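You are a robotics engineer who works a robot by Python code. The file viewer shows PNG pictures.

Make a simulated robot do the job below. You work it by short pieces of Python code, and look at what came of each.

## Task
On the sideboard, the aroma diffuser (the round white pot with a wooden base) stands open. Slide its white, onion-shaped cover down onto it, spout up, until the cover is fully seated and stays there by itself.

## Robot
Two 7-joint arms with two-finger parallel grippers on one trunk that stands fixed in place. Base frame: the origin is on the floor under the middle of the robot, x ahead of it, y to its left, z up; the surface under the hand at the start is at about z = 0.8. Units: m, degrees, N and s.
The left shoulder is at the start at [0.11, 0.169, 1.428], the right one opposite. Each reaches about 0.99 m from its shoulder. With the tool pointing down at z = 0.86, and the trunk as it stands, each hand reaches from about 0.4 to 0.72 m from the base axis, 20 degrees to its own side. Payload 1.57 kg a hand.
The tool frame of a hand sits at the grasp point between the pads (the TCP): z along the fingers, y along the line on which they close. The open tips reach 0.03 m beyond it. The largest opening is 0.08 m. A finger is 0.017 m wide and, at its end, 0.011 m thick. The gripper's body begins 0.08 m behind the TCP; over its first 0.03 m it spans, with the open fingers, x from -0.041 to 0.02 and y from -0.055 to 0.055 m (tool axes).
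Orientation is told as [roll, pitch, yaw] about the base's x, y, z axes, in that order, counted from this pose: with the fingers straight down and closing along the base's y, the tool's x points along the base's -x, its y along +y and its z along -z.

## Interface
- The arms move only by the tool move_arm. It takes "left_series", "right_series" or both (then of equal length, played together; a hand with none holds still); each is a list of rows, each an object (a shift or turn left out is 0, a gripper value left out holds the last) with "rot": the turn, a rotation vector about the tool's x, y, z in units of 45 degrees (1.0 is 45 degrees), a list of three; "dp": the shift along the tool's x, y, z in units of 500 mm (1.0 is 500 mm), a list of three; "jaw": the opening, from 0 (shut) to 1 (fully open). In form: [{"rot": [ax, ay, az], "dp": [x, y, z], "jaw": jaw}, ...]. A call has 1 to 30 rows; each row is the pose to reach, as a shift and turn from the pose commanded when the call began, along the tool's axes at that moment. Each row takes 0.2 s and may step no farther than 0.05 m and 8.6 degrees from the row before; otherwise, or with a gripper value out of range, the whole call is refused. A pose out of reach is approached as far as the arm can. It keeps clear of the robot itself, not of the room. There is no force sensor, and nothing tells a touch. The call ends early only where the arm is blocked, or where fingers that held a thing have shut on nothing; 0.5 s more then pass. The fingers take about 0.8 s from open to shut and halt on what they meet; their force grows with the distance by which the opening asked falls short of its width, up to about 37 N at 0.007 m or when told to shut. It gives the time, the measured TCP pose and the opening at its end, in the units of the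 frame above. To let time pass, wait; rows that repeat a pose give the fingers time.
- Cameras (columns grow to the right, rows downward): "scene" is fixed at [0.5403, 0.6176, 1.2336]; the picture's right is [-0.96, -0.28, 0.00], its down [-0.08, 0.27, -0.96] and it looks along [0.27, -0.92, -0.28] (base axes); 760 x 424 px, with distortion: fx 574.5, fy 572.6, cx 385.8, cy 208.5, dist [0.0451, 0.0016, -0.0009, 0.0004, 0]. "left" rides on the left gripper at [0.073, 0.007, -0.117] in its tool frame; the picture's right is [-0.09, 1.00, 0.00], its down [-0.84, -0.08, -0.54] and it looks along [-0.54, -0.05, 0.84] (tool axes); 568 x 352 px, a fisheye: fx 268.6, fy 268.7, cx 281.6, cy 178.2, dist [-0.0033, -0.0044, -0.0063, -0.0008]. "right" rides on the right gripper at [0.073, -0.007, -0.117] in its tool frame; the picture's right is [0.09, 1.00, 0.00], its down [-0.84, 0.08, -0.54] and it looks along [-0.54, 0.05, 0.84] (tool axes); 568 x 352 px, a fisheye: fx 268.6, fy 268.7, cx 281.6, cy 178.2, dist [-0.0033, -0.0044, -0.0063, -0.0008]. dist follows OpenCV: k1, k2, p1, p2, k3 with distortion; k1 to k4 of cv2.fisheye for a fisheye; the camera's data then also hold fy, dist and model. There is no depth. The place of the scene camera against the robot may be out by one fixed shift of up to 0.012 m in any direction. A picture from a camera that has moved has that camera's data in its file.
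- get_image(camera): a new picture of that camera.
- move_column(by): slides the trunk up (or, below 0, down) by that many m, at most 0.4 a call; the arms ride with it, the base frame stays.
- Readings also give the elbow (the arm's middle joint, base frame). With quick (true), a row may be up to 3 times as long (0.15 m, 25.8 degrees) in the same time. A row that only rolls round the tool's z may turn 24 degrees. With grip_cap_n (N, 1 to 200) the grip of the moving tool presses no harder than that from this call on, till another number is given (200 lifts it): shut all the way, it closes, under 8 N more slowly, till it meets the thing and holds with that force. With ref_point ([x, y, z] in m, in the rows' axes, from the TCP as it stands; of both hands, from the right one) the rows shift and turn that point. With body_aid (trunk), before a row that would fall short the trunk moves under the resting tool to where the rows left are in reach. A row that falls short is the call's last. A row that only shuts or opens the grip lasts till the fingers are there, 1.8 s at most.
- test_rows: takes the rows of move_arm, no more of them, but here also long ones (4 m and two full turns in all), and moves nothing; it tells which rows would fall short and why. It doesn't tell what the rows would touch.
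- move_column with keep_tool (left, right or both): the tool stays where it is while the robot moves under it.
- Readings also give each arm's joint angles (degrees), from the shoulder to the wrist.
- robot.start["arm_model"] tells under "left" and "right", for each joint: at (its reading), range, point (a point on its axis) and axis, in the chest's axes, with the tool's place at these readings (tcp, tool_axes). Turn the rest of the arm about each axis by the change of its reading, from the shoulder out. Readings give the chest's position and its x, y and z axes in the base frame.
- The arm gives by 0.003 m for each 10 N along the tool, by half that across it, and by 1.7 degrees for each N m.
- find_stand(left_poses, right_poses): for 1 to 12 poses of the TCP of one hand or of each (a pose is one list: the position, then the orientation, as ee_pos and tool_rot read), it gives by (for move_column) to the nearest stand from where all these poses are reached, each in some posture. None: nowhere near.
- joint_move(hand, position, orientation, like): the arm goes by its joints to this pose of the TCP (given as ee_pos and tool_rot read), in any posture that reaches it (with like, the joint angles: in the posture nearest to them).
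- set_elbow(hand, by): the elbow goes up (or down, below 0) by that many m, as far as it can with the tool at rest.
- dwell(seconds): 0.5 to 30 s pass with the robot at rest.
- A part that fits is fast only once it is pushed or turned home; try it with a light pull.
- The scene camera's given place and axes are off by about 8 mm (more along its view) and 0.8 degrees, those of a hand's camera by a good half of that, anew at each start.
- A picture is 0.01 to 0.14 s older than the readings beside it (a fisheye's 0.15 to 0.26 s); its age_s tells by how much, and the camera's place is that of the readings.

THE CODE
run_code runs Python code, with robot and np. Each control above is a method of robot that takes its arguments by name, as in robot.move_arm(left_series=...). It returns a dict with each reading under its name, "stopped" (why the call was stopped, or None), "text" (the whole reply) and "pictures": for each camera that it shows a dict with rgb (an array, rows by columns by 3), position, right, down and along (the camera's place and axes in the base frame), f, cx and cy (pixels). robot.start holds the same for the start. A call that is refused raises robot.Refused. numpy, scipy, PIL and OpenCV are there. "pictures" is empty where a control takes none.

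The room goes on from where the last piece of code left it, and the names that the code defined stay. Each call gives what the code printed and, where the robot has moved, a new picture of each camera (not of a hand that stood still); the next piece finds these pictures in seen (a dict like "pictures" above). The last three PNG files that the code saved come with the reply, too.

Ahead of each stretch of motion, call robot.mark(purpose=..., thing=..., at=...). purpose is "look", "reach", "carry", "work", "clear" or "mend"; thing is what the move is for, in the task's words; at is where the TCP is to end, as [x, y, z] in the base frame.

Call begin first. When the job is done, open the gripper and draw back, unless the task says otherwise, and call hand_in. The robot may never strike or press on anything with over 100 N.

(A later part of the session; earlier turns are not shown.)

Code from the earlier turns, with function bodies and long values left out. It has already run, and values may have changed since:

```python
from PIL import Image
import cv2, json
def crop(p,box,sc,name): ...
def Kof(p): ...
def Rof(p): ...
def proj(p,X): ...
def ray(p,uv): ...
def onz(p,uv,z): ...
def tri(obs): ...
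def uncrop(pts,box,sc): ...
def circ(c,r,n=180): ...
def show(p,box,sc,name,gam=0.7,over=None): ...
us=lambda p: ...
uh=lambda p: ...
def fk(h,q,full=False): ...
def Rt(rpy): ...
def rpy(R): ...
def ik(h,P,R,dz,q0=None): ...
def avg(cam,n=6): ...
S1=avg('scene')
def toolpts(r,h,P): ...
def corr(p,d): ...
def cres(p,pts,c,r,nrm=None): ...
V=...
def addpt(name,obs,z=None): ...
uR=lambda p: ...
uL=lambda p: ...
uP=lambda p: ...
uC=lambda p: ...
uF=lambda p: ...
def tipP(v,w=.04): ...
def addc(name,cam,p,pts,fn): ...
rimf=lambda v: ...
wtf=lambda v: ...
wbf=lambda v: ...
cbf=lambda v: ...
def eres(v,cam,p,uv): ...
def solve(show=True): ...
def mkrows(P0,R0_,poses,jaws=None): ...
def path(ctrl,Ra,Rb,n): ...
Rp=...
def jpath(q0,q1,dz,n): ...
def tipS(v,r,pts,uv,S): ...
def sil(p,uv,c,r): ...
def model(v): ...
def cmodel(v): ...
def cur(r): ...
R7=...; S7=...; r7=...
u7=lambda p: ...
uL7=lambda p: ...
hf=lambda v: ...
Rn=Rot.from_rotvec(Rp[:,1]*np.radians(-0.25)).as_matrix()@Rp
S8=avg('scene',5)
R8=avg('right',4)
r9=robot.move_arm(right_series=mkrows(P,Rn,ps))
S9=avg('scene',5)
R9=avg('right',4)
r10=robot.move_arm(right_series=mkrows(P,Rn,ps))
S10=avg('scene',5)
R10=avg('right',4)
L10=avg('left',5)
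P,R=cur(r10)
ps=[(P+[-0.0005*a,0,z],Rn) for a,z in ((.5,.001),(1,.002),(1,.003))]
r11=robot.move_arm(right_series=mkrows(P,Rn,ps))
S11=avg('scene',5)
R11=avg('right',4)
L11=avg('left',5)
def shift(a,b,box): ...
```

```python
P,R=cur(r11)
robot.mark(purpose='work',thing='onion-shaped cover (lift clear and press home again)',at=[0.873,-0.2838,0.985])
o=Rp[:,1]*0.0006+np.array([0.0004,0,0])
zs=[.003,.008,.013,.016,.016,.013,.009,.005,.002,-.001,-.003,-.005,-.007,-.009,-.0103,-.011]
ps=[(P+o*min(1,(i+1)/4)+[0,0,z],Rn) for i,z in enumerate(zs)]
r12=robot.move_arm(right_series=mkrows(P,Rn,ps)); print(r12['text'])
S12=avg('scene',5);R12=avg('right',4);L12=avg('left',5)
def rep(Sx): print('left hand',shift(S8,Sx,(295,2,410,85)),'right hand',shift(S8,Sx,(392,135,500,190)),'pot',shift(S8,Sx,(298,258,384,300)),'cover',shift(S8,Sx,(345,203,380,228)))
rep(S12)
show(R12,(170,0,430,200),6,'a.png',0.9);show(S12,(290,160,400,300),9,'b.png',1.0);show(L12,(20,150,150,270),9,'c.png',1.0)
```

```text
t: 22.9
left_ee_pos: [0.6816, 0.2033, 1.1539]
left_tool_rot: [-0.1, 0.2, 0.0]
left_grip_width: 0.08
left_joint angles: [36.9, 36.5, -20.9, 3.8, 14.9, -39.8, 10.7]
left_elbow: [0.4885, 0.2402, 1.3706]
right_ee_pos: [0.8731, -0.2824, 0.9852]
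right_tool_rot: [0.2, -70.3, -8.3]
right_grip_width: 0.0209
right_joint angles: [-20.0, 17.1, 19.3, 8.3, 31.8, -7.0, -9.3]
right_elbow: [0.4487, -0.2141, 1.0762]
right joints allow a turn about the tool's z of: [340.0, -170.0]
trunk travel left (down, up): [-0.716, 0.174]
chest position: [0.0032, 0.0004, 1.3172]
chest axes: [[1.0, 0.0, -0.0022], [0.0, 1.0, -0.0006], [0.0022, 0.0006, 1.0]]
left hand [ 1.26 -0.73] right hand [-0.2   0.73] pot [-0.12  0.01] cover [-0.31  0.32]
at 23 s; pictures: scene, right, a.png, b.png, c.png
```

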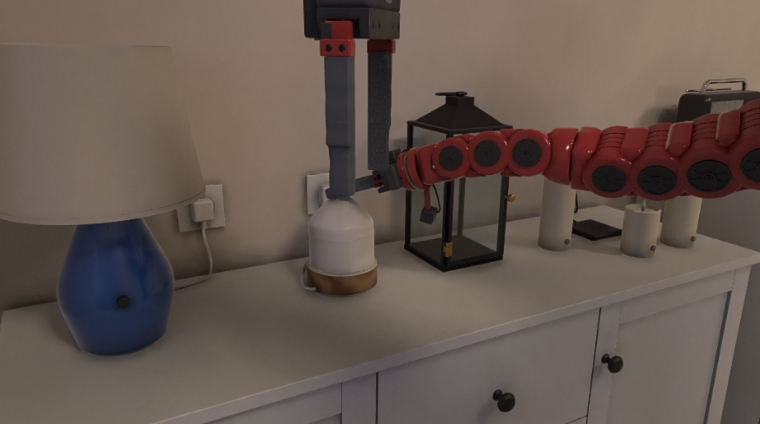

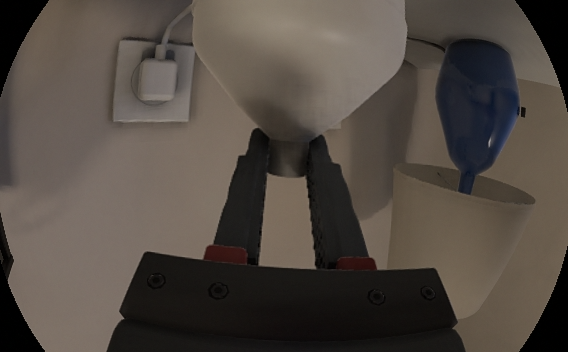

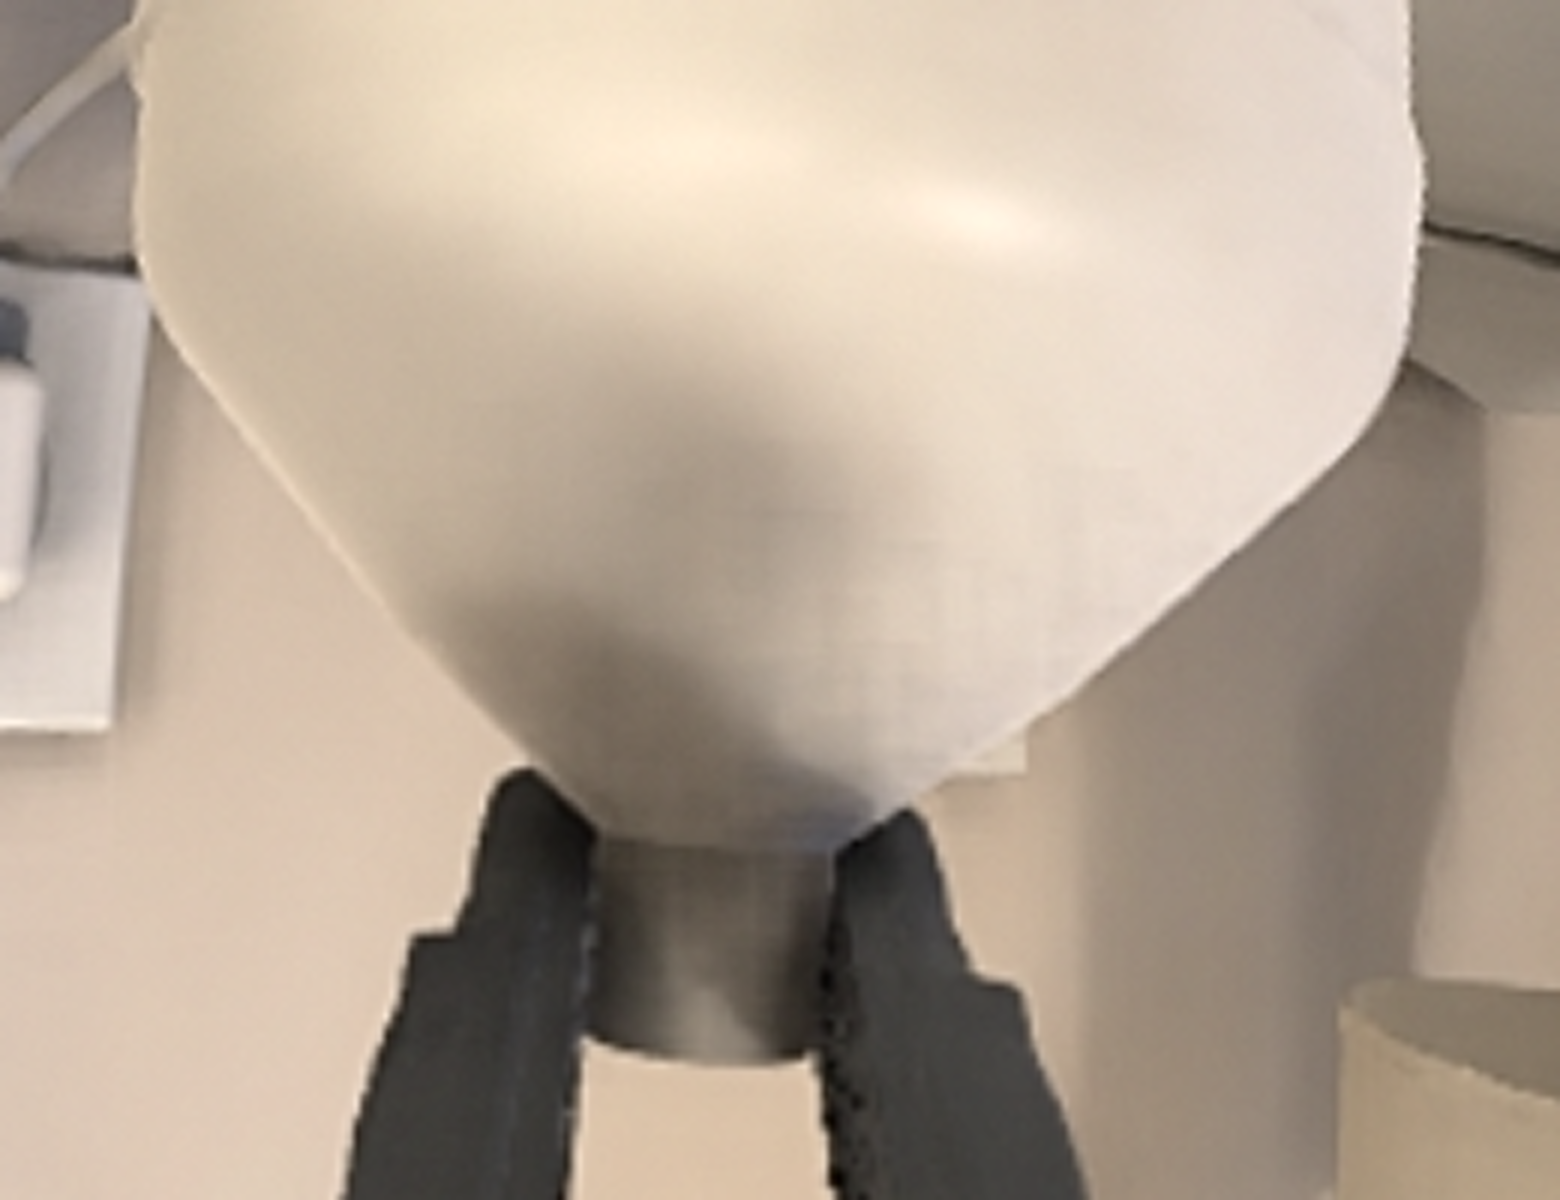

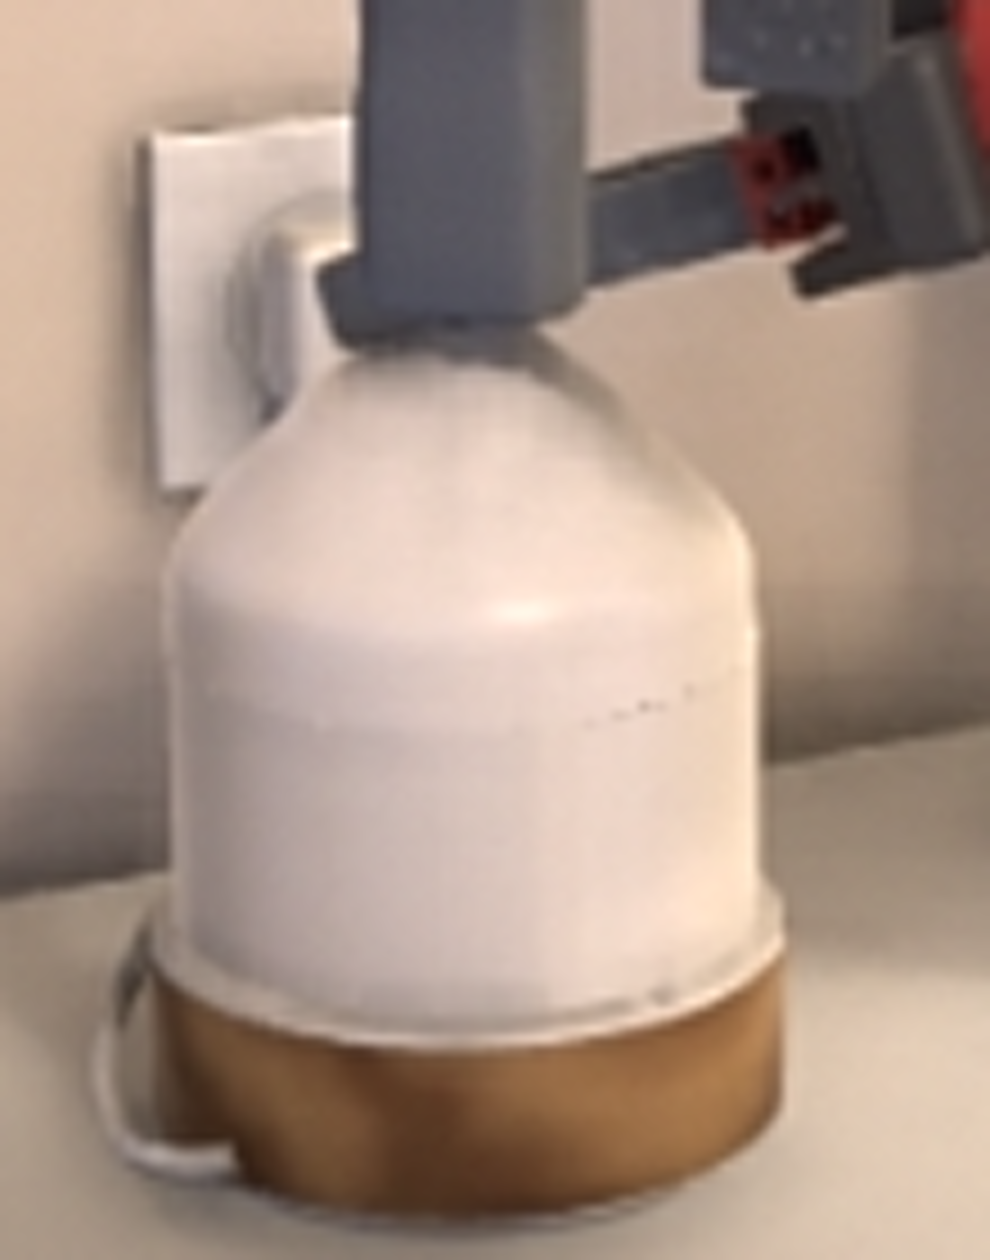

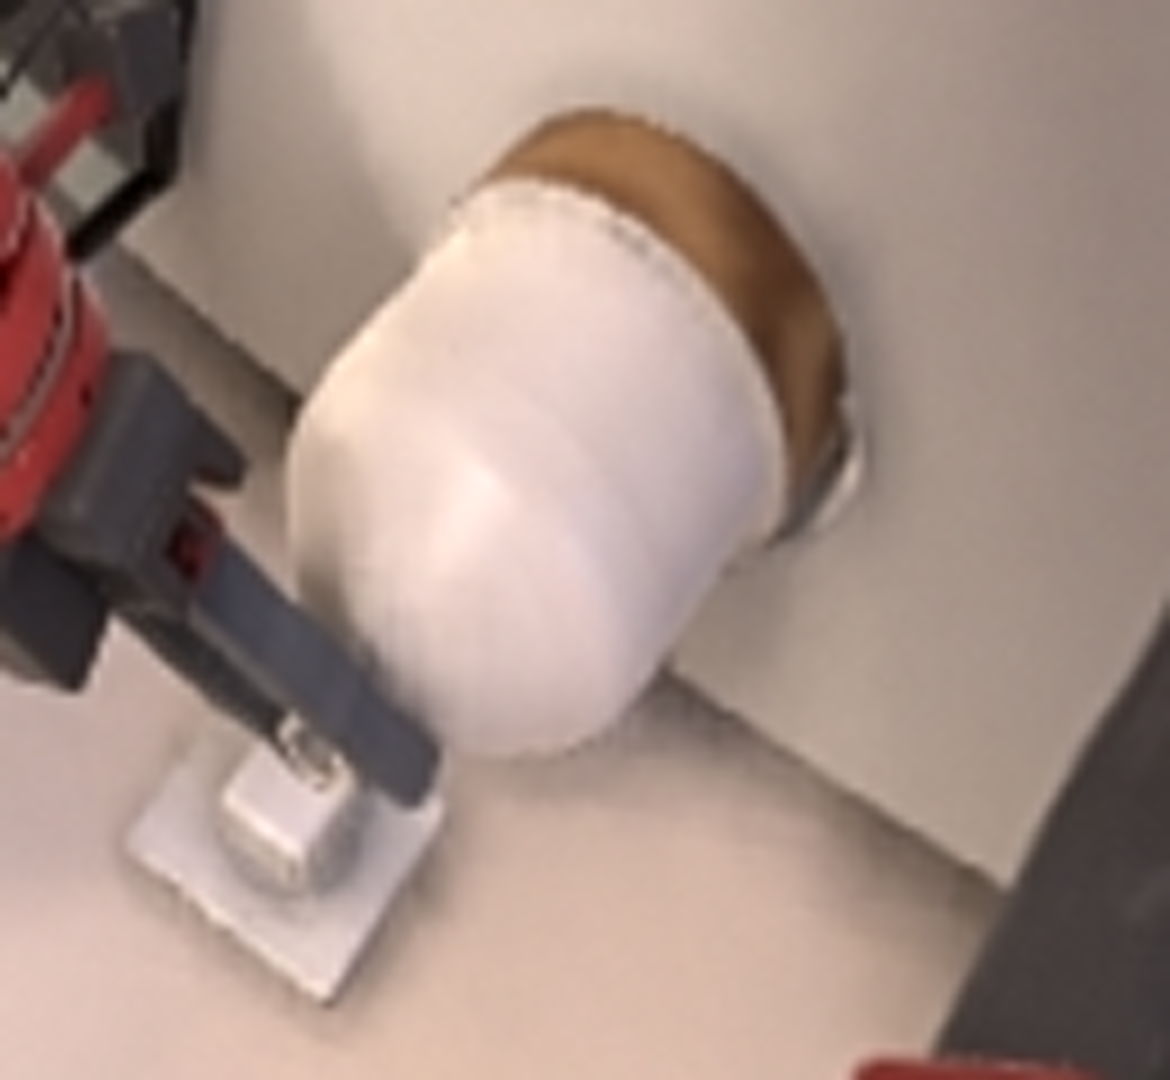

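```python
P,R=cur(r12)
robot.mark(purpose='work',thing='onion-shaped cover (press home on the diffuser)',at=P.tolist())
o=-Rp[:,1]*0.0006
ps=[(P+o+[0,0,z],Rn) for z in (-.001,-.0025,-.0035,-.0042)]
r13=robot.move_arm(right_series=mkrows(P,Rn,ps)); print(r13['text'])
S13=avg('scene',5);R13=avg('right',4);L13=avg('left',5)
rep(S13); print(shift(R8,R13,(255,130,320,185)))
show(R13,(170,0,430,200),6,'a.png',0.9);show(S13,(290,160,400,300),9,'b.png',1.0)
```

```text
t: 23.8
left_ee_pos: [0.6826, 0.2042, 1.154]
left_tool_rot: [-0.1, 0.1, 0.0]
left_grip_width: 0.08
left_joint angles: [36.7, 36.6, -20.8, 3.7, 14.9, -39.7, 10.6]
left_elbow: [0.4908, 0.2433, 1.3681]
right_ee_pos: [0.8718, -0.285, 0.9843]
right_tool_rot: [0.1, -70.5, -8.3]
right_grip_width: 0.0209
right_joint angles: [-19.8, 17.1, 19.1, 8.2, 31.7, -6.8, -9.5]
right_elbow: [0.4456, -0.2155, 1.0735]
right joints allow a turn about the tool's z of: [340.0, -170.0]
trunk travel left (down, up): [-0.716, 0.174]
chest position: [0.0018, 0.0003, 1.3171]
chest axes: [[1.0, -0.0001, -0.0011], [0.0001, 1.0, -0.0008], [0.0011, 0.0008, 1.0]]
left hand [ 1.81 -0.91] right hand [0.13 1.16] pot [-0.09  0.02] cover [0.5  0.62]
[0.15 0.13]
at 24 s; pictures: scene, a.png, b.png
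```

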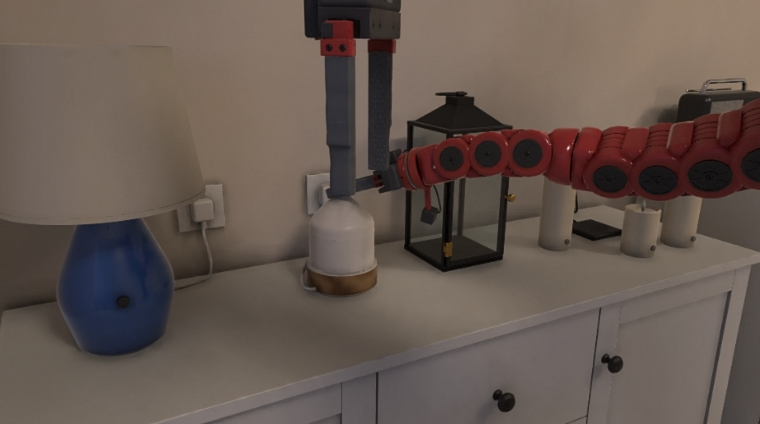

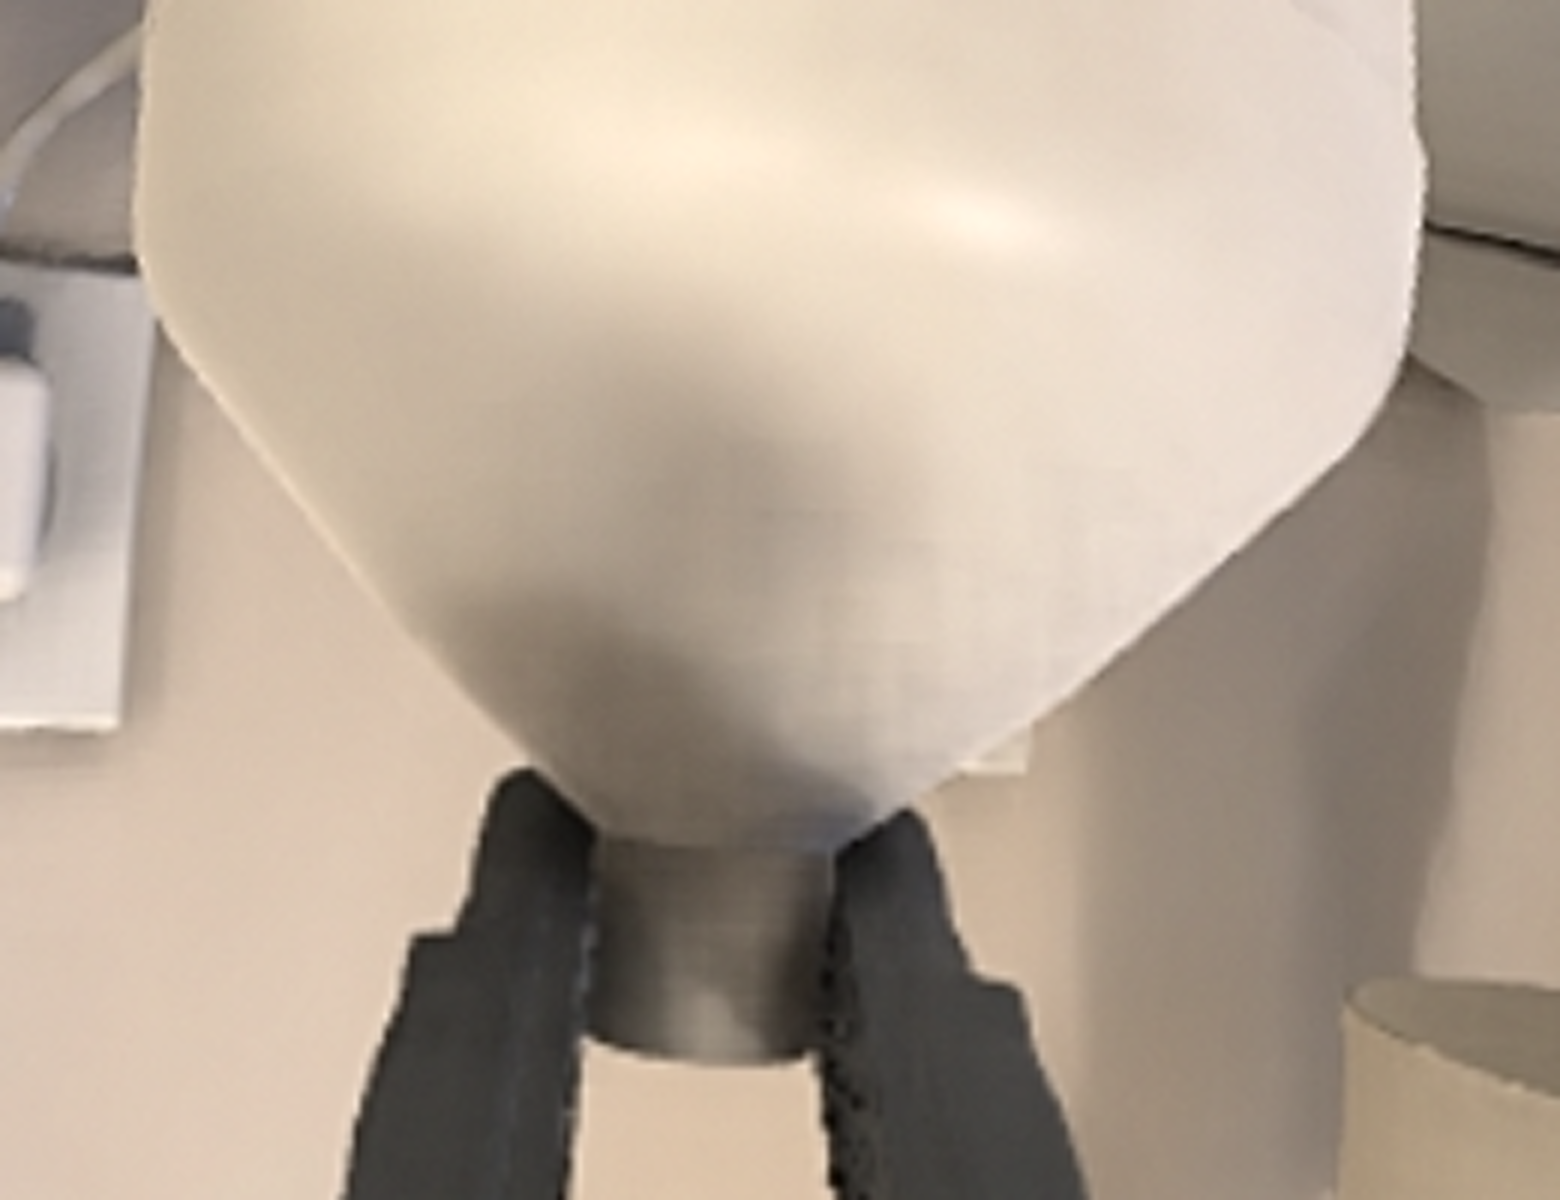

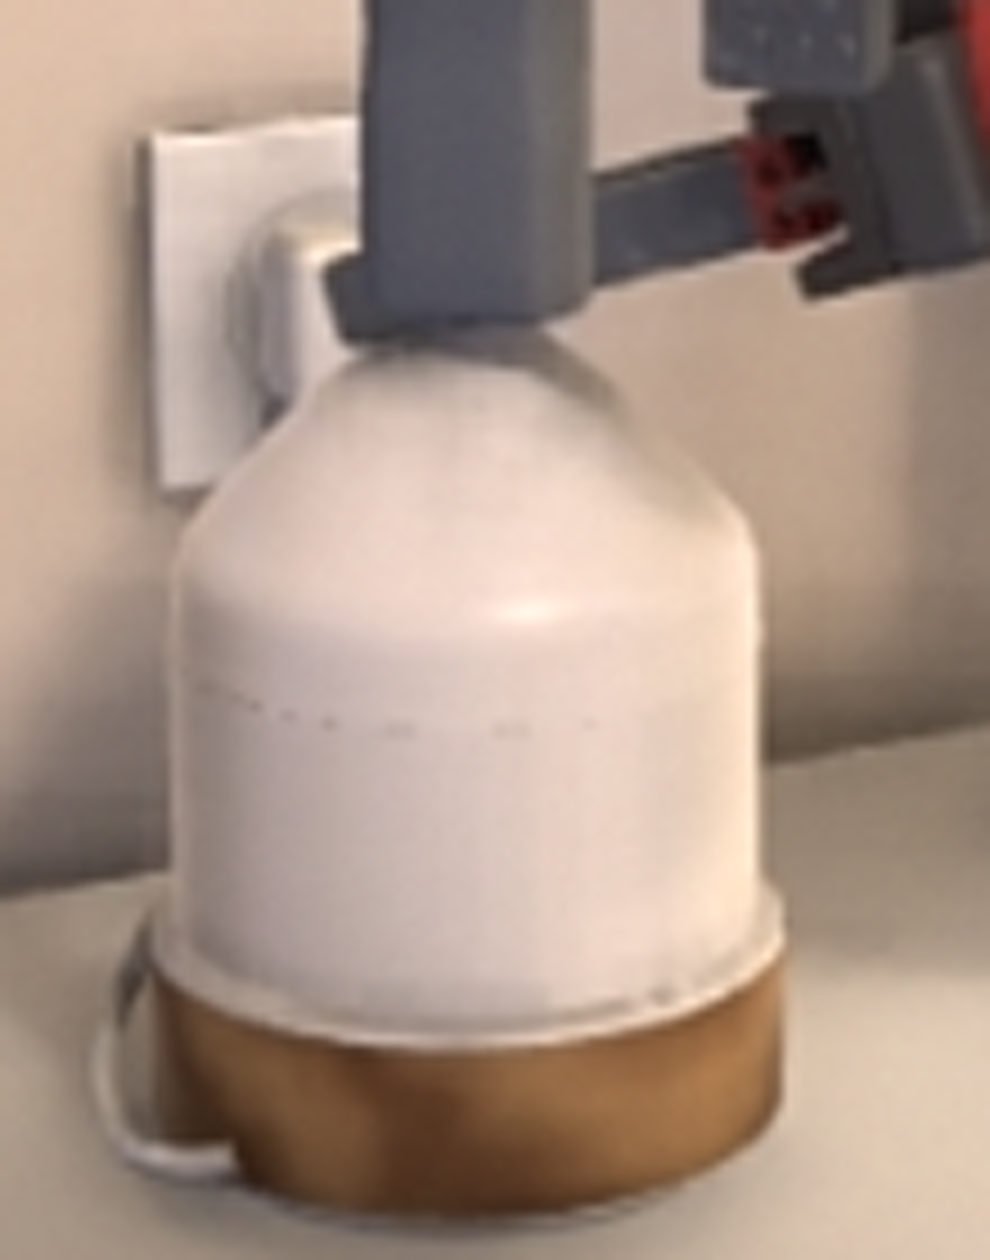

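```python
P,R=cur(r13)
robot.mark(purpose='work',thing='onion-shaped cover (light pull to check the fit)',at=(P+[0,0,0.001]).tolist())
ps=[(P+[0,0,z],Rn) for z in (.003,.006,.0085,.0102,.0112)]
r14=robot.move_arm(right_series=mkrows(P,Rn,ps)); print(r14['text'])
S14=avg('scene',5);R14=avg('right',4);L14=avg('left',5)
rep(S14); print(shift(R8,R14,(255,130,320,185)))
show(R14,(170,0,430,200),6,'a.png',0.9);show(S14,(290,160,400,300),9,'b.png',1.0)
```

```text
t: 25.3
left_ee_pos: [0.6827, 0.2049, 1.1534]
left_tool_rot: [0.0, 0.2, 0.0]
left_grip_width: 0.08
left_joint angles: [37.0, 36.5, -21.0, 3.9, 14.9, -39.8, 10.9]
left_elbow: [0.4932, 0.2389, 1.371]
right_ee_pos: [0.8724, -0.2831, 0.9851]
right_tool_rot: [0.1, -70.1, -8.2]
right_grip_width: 0.0209
right_joint angles: [-20.5, 16.9, 19.7, 8.6, 31.7, -7.3, -8.4]
right_elbow: [0.4448, -0.2147, 1.0741]
right joints allow a turn about the tool's z of: [340.0, -170.0]
trunk travel left (down, up): [-0.716, 0.174]
chest position: [0.0049, 0.0007, 1.3168]
chest axes: [[1.0, 0.0001, -0.0035], [-0.0001, 1.0, -0.0001], [0.0035, 0.0001, 1.0]]
left hand [-0.02 -0.16] right hand [-0.08  0.25] pot [-0.14 -0.01] cover [ 0.02 -0.11]
[0.12 0.17]
at 25 s; pictures: scene, a.png, b.png
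```

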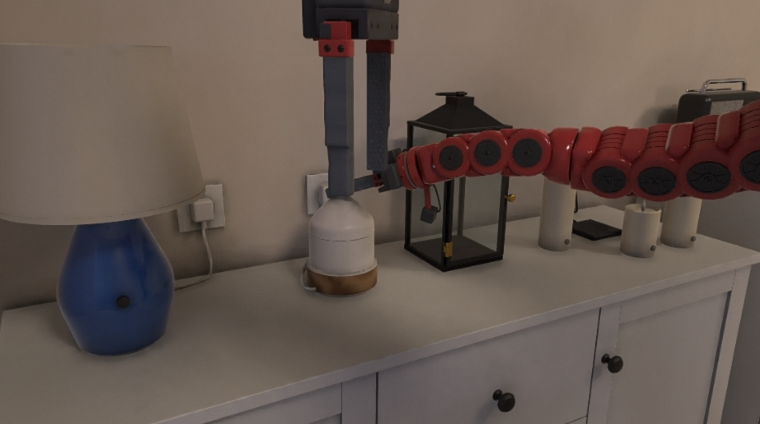

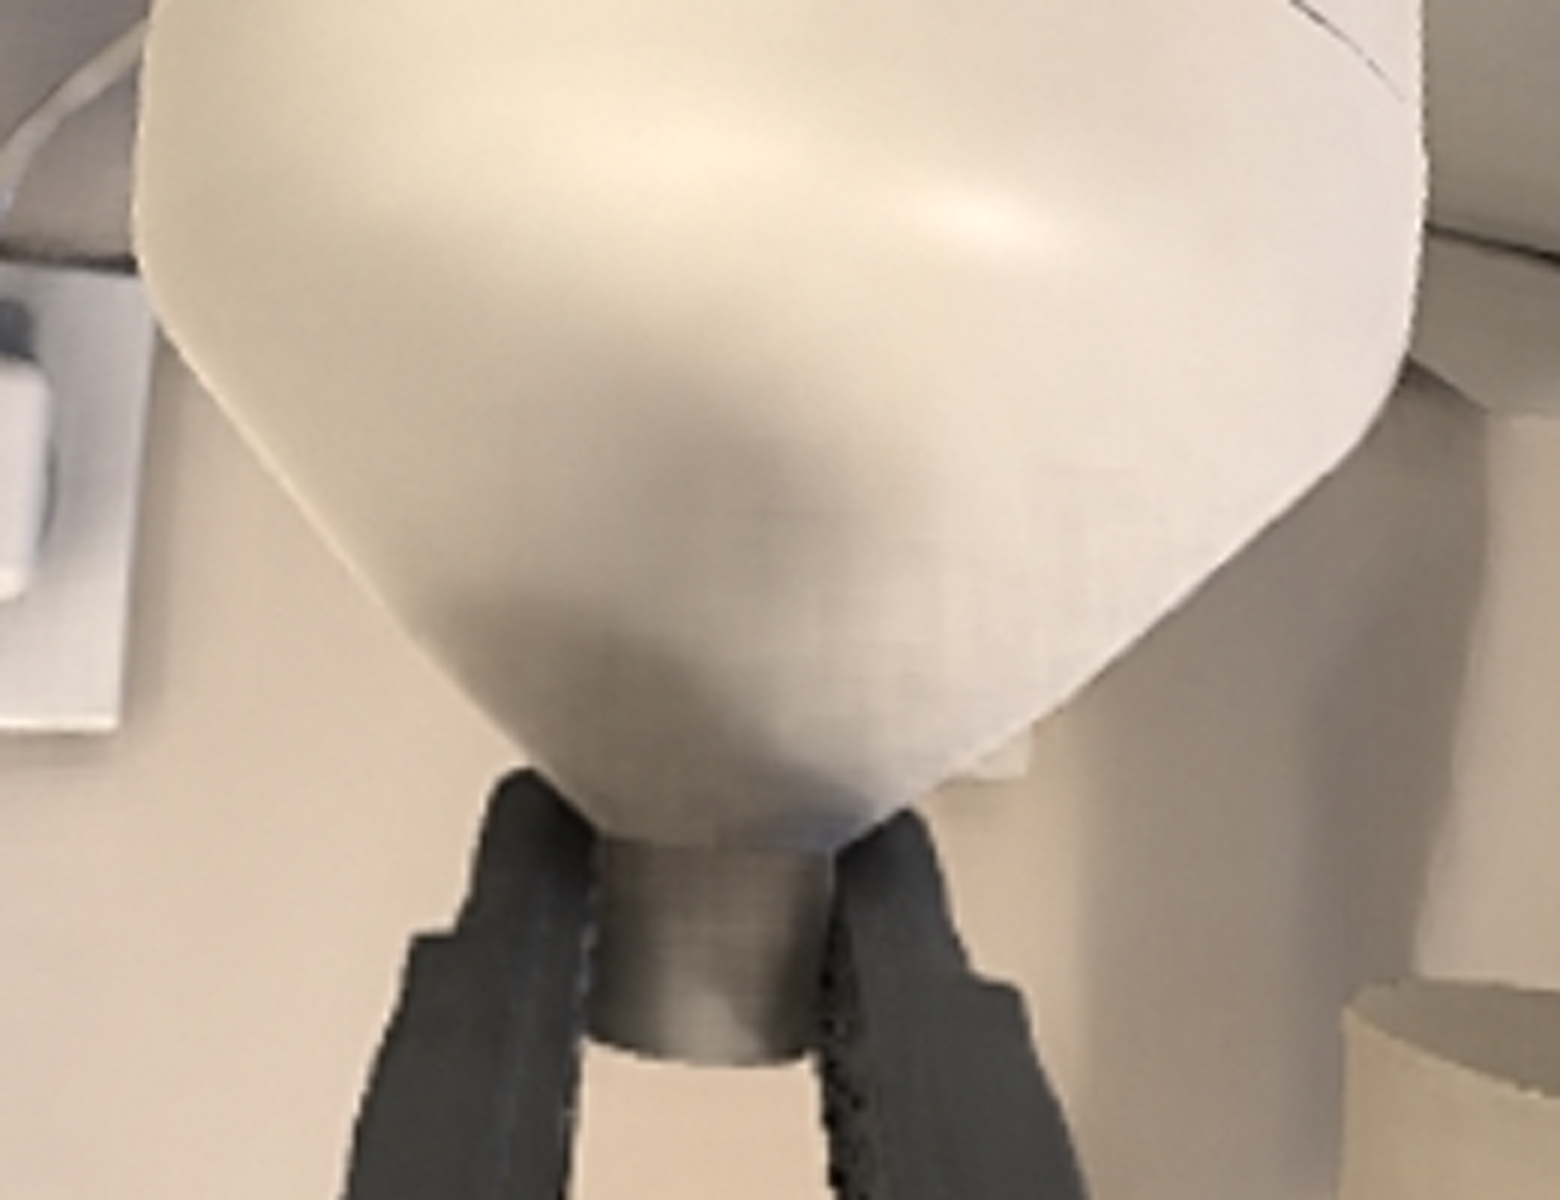

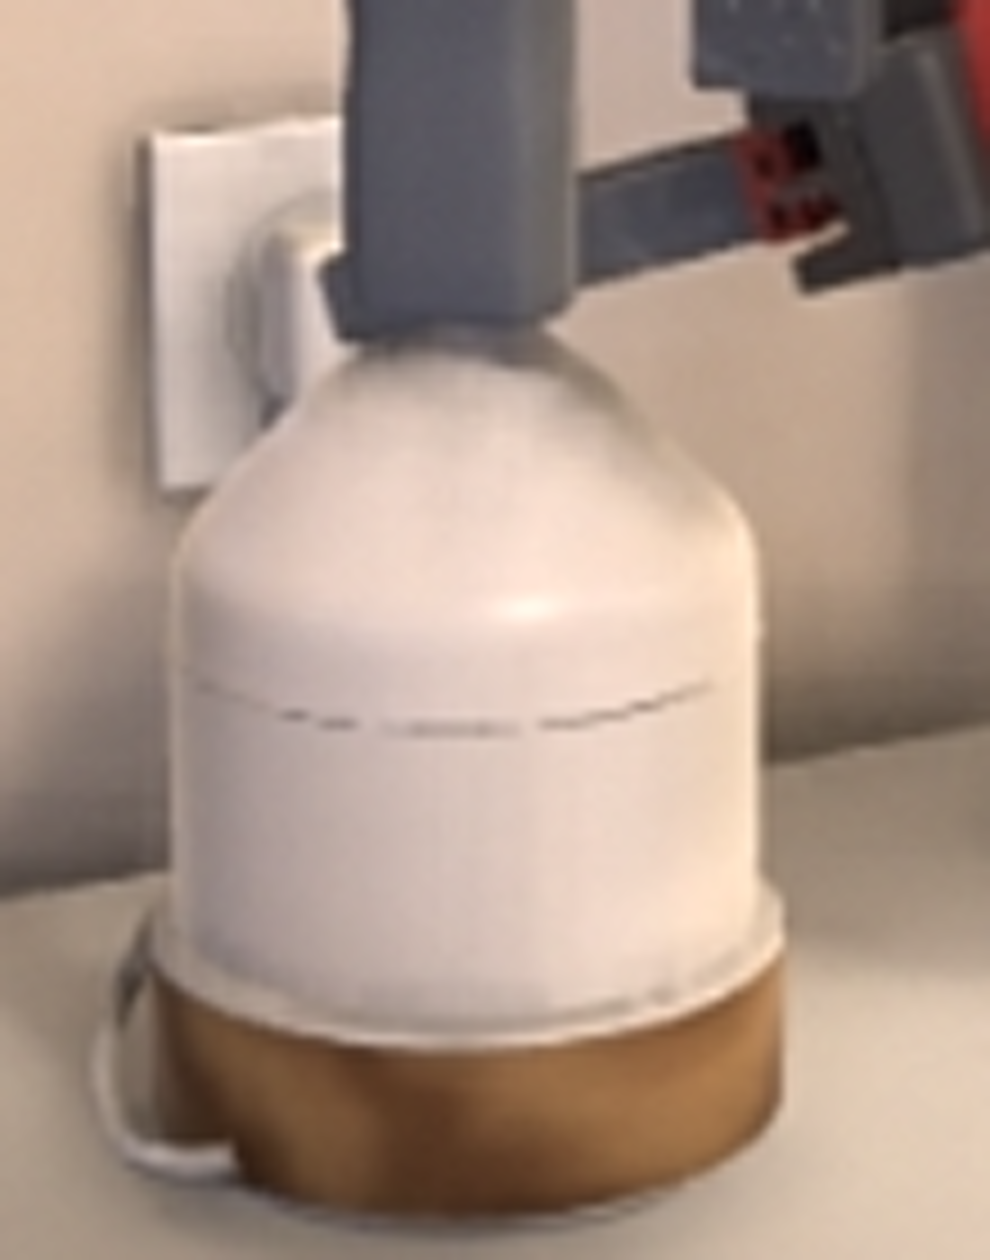

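```python
P,R=cur(r14)
robot.mark(purpose='work',thing='onion-shaped cover (seat fully)',at=P.tolist())
ps=[(P+Rp[:,1]*0.0002+[0,0,z],Rn) for z in (-.002,-.004,-.005,-.005,-.003,-.0015)]
r15=robot.move_arm(right_series=mkrows(P,Rn,ps))
P,R=cur(r15)
Pe=P+np.array([-0.065,0.03,0.075]); Re=Rt([0,-52,-6])
back=[(P,Rn)]+path([P,P+[-0.015,0.002,0.035],Pe],Rn,Re,8)
rows=mkrows(P,Rn,back,[0.7,0.85]+[1]*7)
t=robot.test_rows(right_series=rows)['text'];print(t)
if 'every row' in t:
    robot.mark(purpose='clear',thing='onion-shaped cover',at=Pe.tolist())
    r16=robot.move_arm(right_series=rows); print(r16['text'])
S16=avg('scene',5);R16=avg('right',4);L16=avg('left',5)
show(R16,(100,0,480,220),4,'a.png',0.9);show(S16,(290,160,400,300),9,'b.png',1.0);show(L16,(20,150,150,270),9,'c.png',1.0)
print('pot',shift(S8,S16,(298,258,384,300)),'cover vs pressed',shift(S9,S16,(345,203,380,228)))
```

```text
every row is in reach
t: 29.4
left_ee_pos: [0.6825, 0.2049, 1.1534]
left_tool_rot: [-0.1, 0.2, 0.0]
left_grip_width: 0.08
left_joint angles: [36.8, 36.6, -20.8, 3.9, 15.0, -39.9, 10.8]
left_elbow: [0.4932, 0.2389, 1.371]
right_ee_pos: [0.8074, -0.2529, 1.0583]
right_tool_rot: [-0.3, -51.8, -5.9]
right_grip_width: 0.0797
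right_joint angles: [-25.5, 15.5, 29.9, 17.1, 37.6, -23.8, 8.0]
right_elbow: [0.4274, -0.236, 1.1375]
right joints allow a turn about the tool's z of: [170.0, -180.0]
trunk travel left (down, up): [-0.716, 0.174]
chest position: [0.0048, -0.0001, 1.3158]
chest axes: [[1.0, 0.0001, -0.0033], [-0.0001, 1.0, -0.0002], [0.0033, 0.0002, 1.0]]
pot [-0.2  -0.08] cover vs pressed [ 0.04 -5.65]
at 29 s; pictures: scene, right, a.png, b.png, c.png
```

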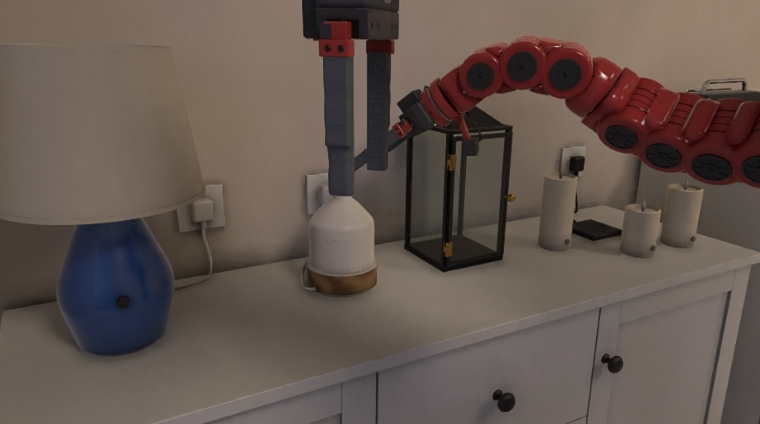

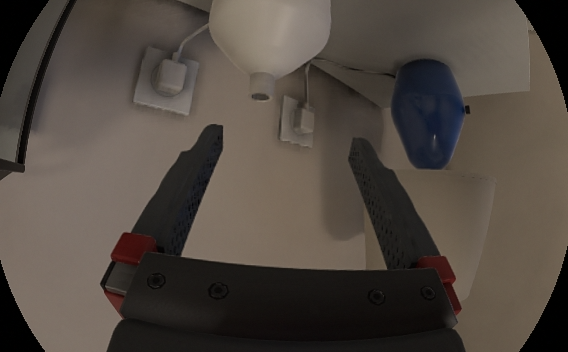

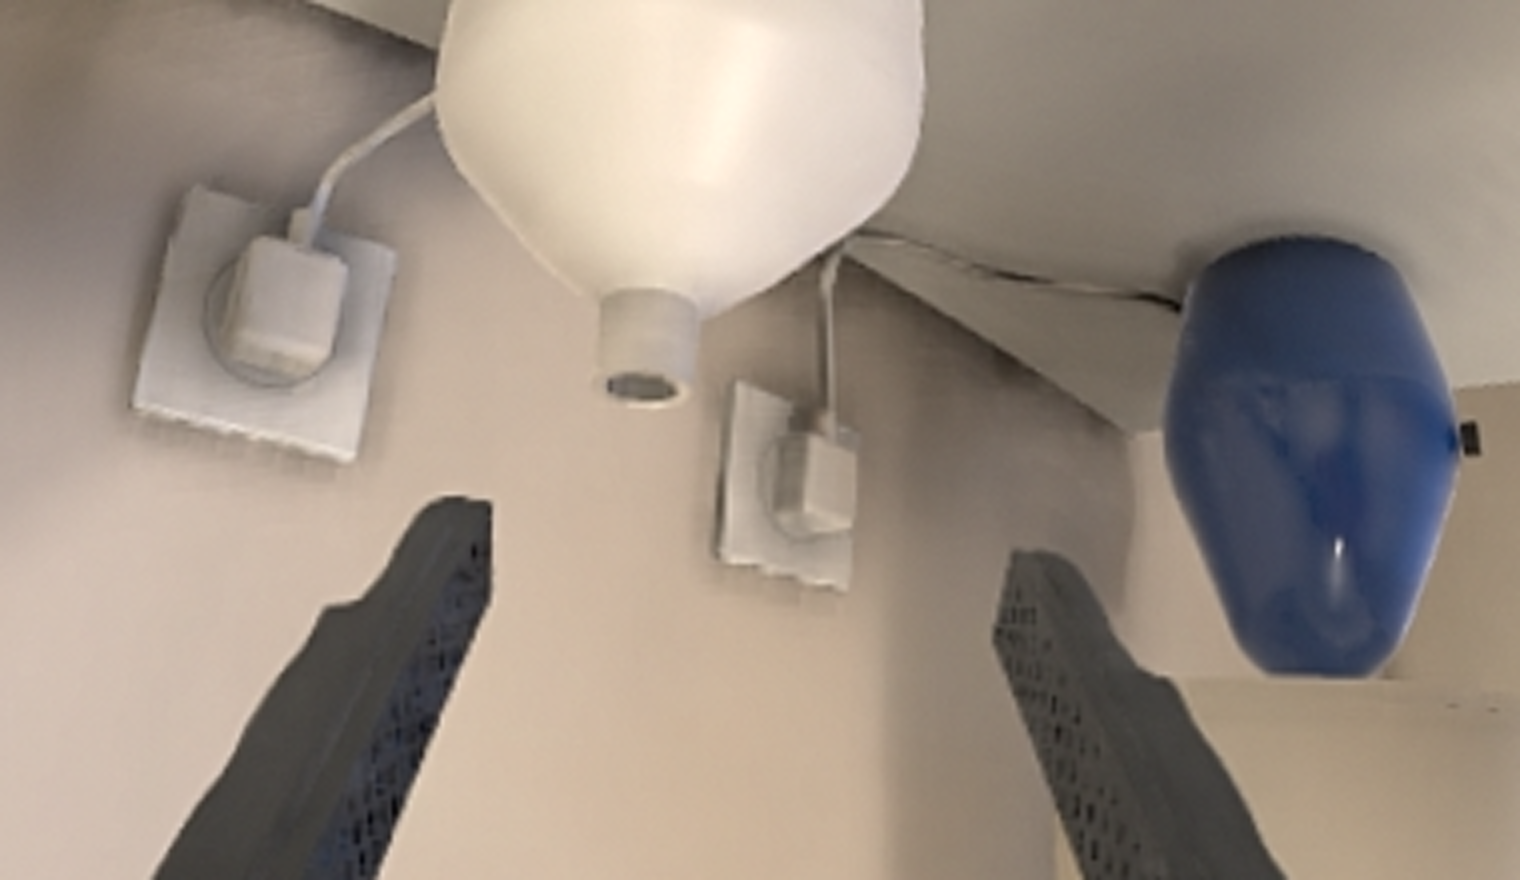

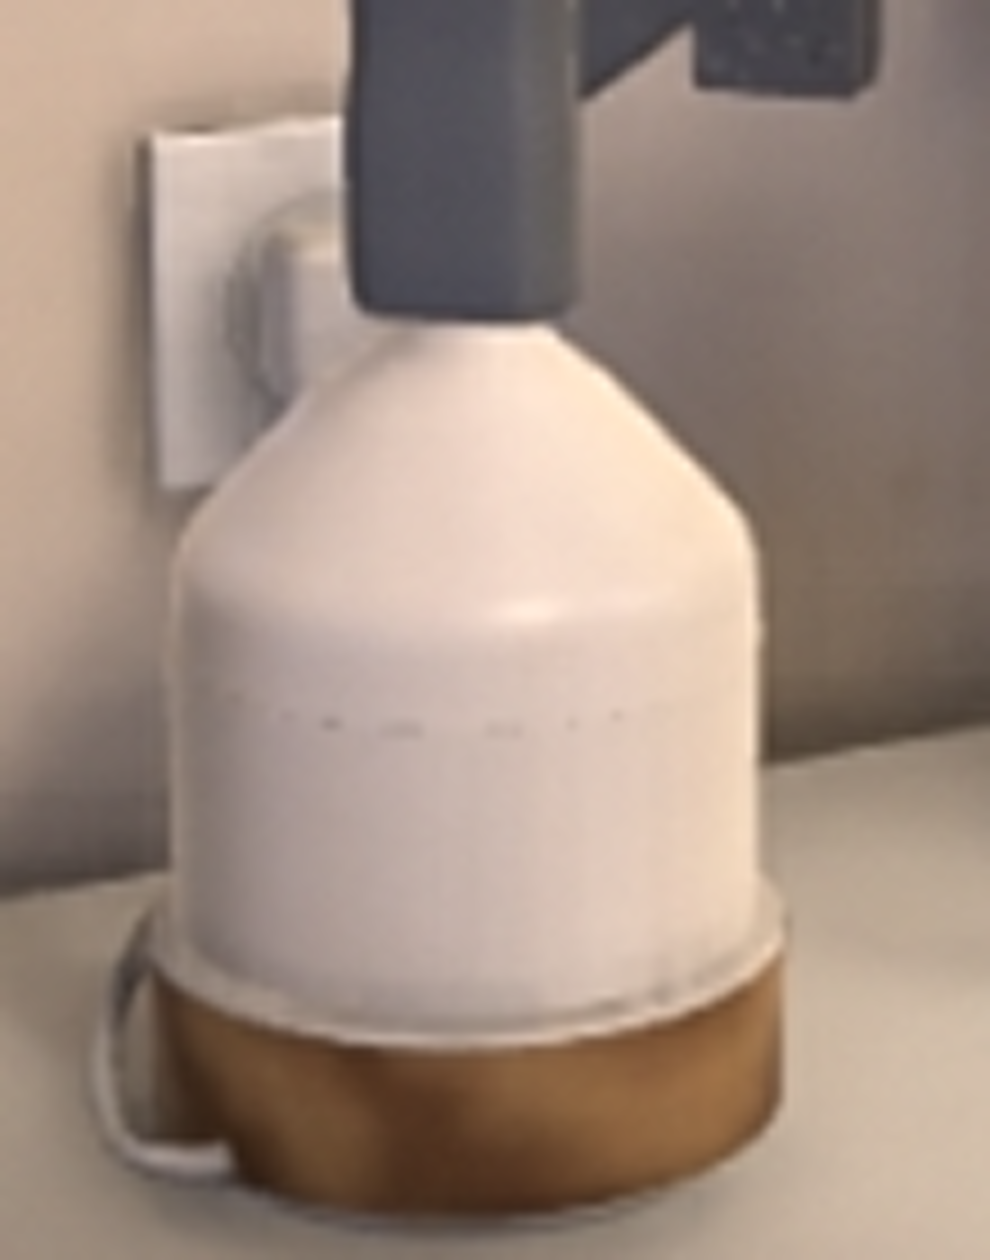

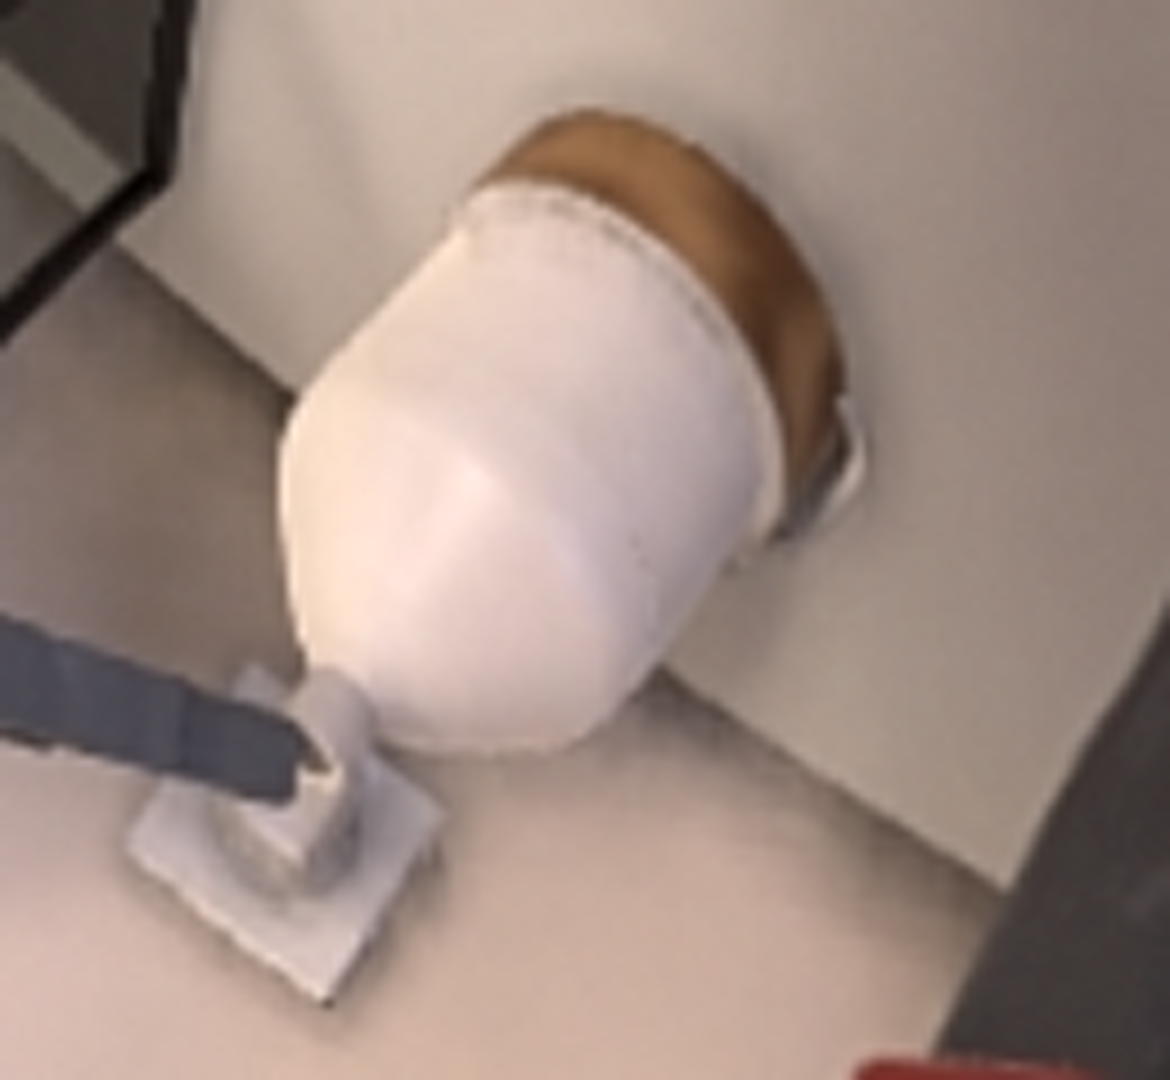

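```python
Rk=corr(R16,V['right']); d=ray(Rk,uncrop((642,387),(100,0),4))[0]
t=((V['pot']-Rk['position'][:2])@d[:2])/(d[:2]@d[:2]); print('spout top',Rk['position']+t*d,'expected',V['pot'],V['rim'][0]+V['ctop'][0]-V['cbot'][0])
for n,b in (('lamp',(45,215,185,360)),('lantern',(400,215,515,275)),('candles',(530,215,710,262))): print(n,shift(S1,S16,b))
a=np.hstack([np.asarray(x['rgb'])[190:300,298:386] for x in (S13,S16)])
Image.fromarray(np.clip(a*1.7,0,255).astype(np.uint8)).resize((176*8,110*8),Image.BICUBIC).save('a.png')
```

```text
spout top [ 0.8831 -0.2864  0.9885] expected [ 0.883  -0.2872] 0.9900145855731245
lamp [0.07 0.08]
lantern [-0.06 -0.05]
candles [0.01 0.02]
at 29 s; pictures: a.png
```

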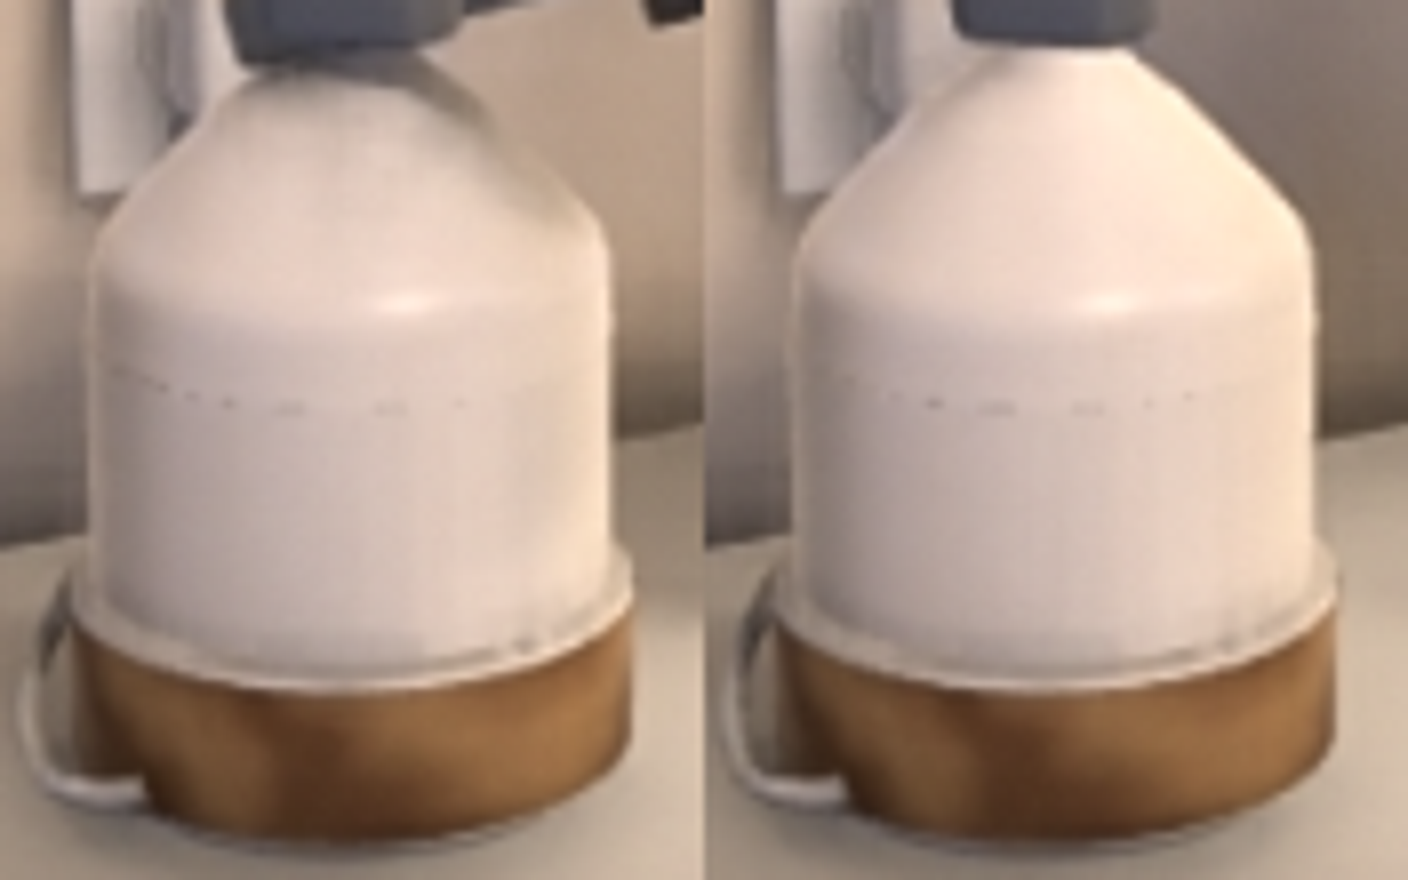

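Request:
hand_in()

```text
Handed in.
```

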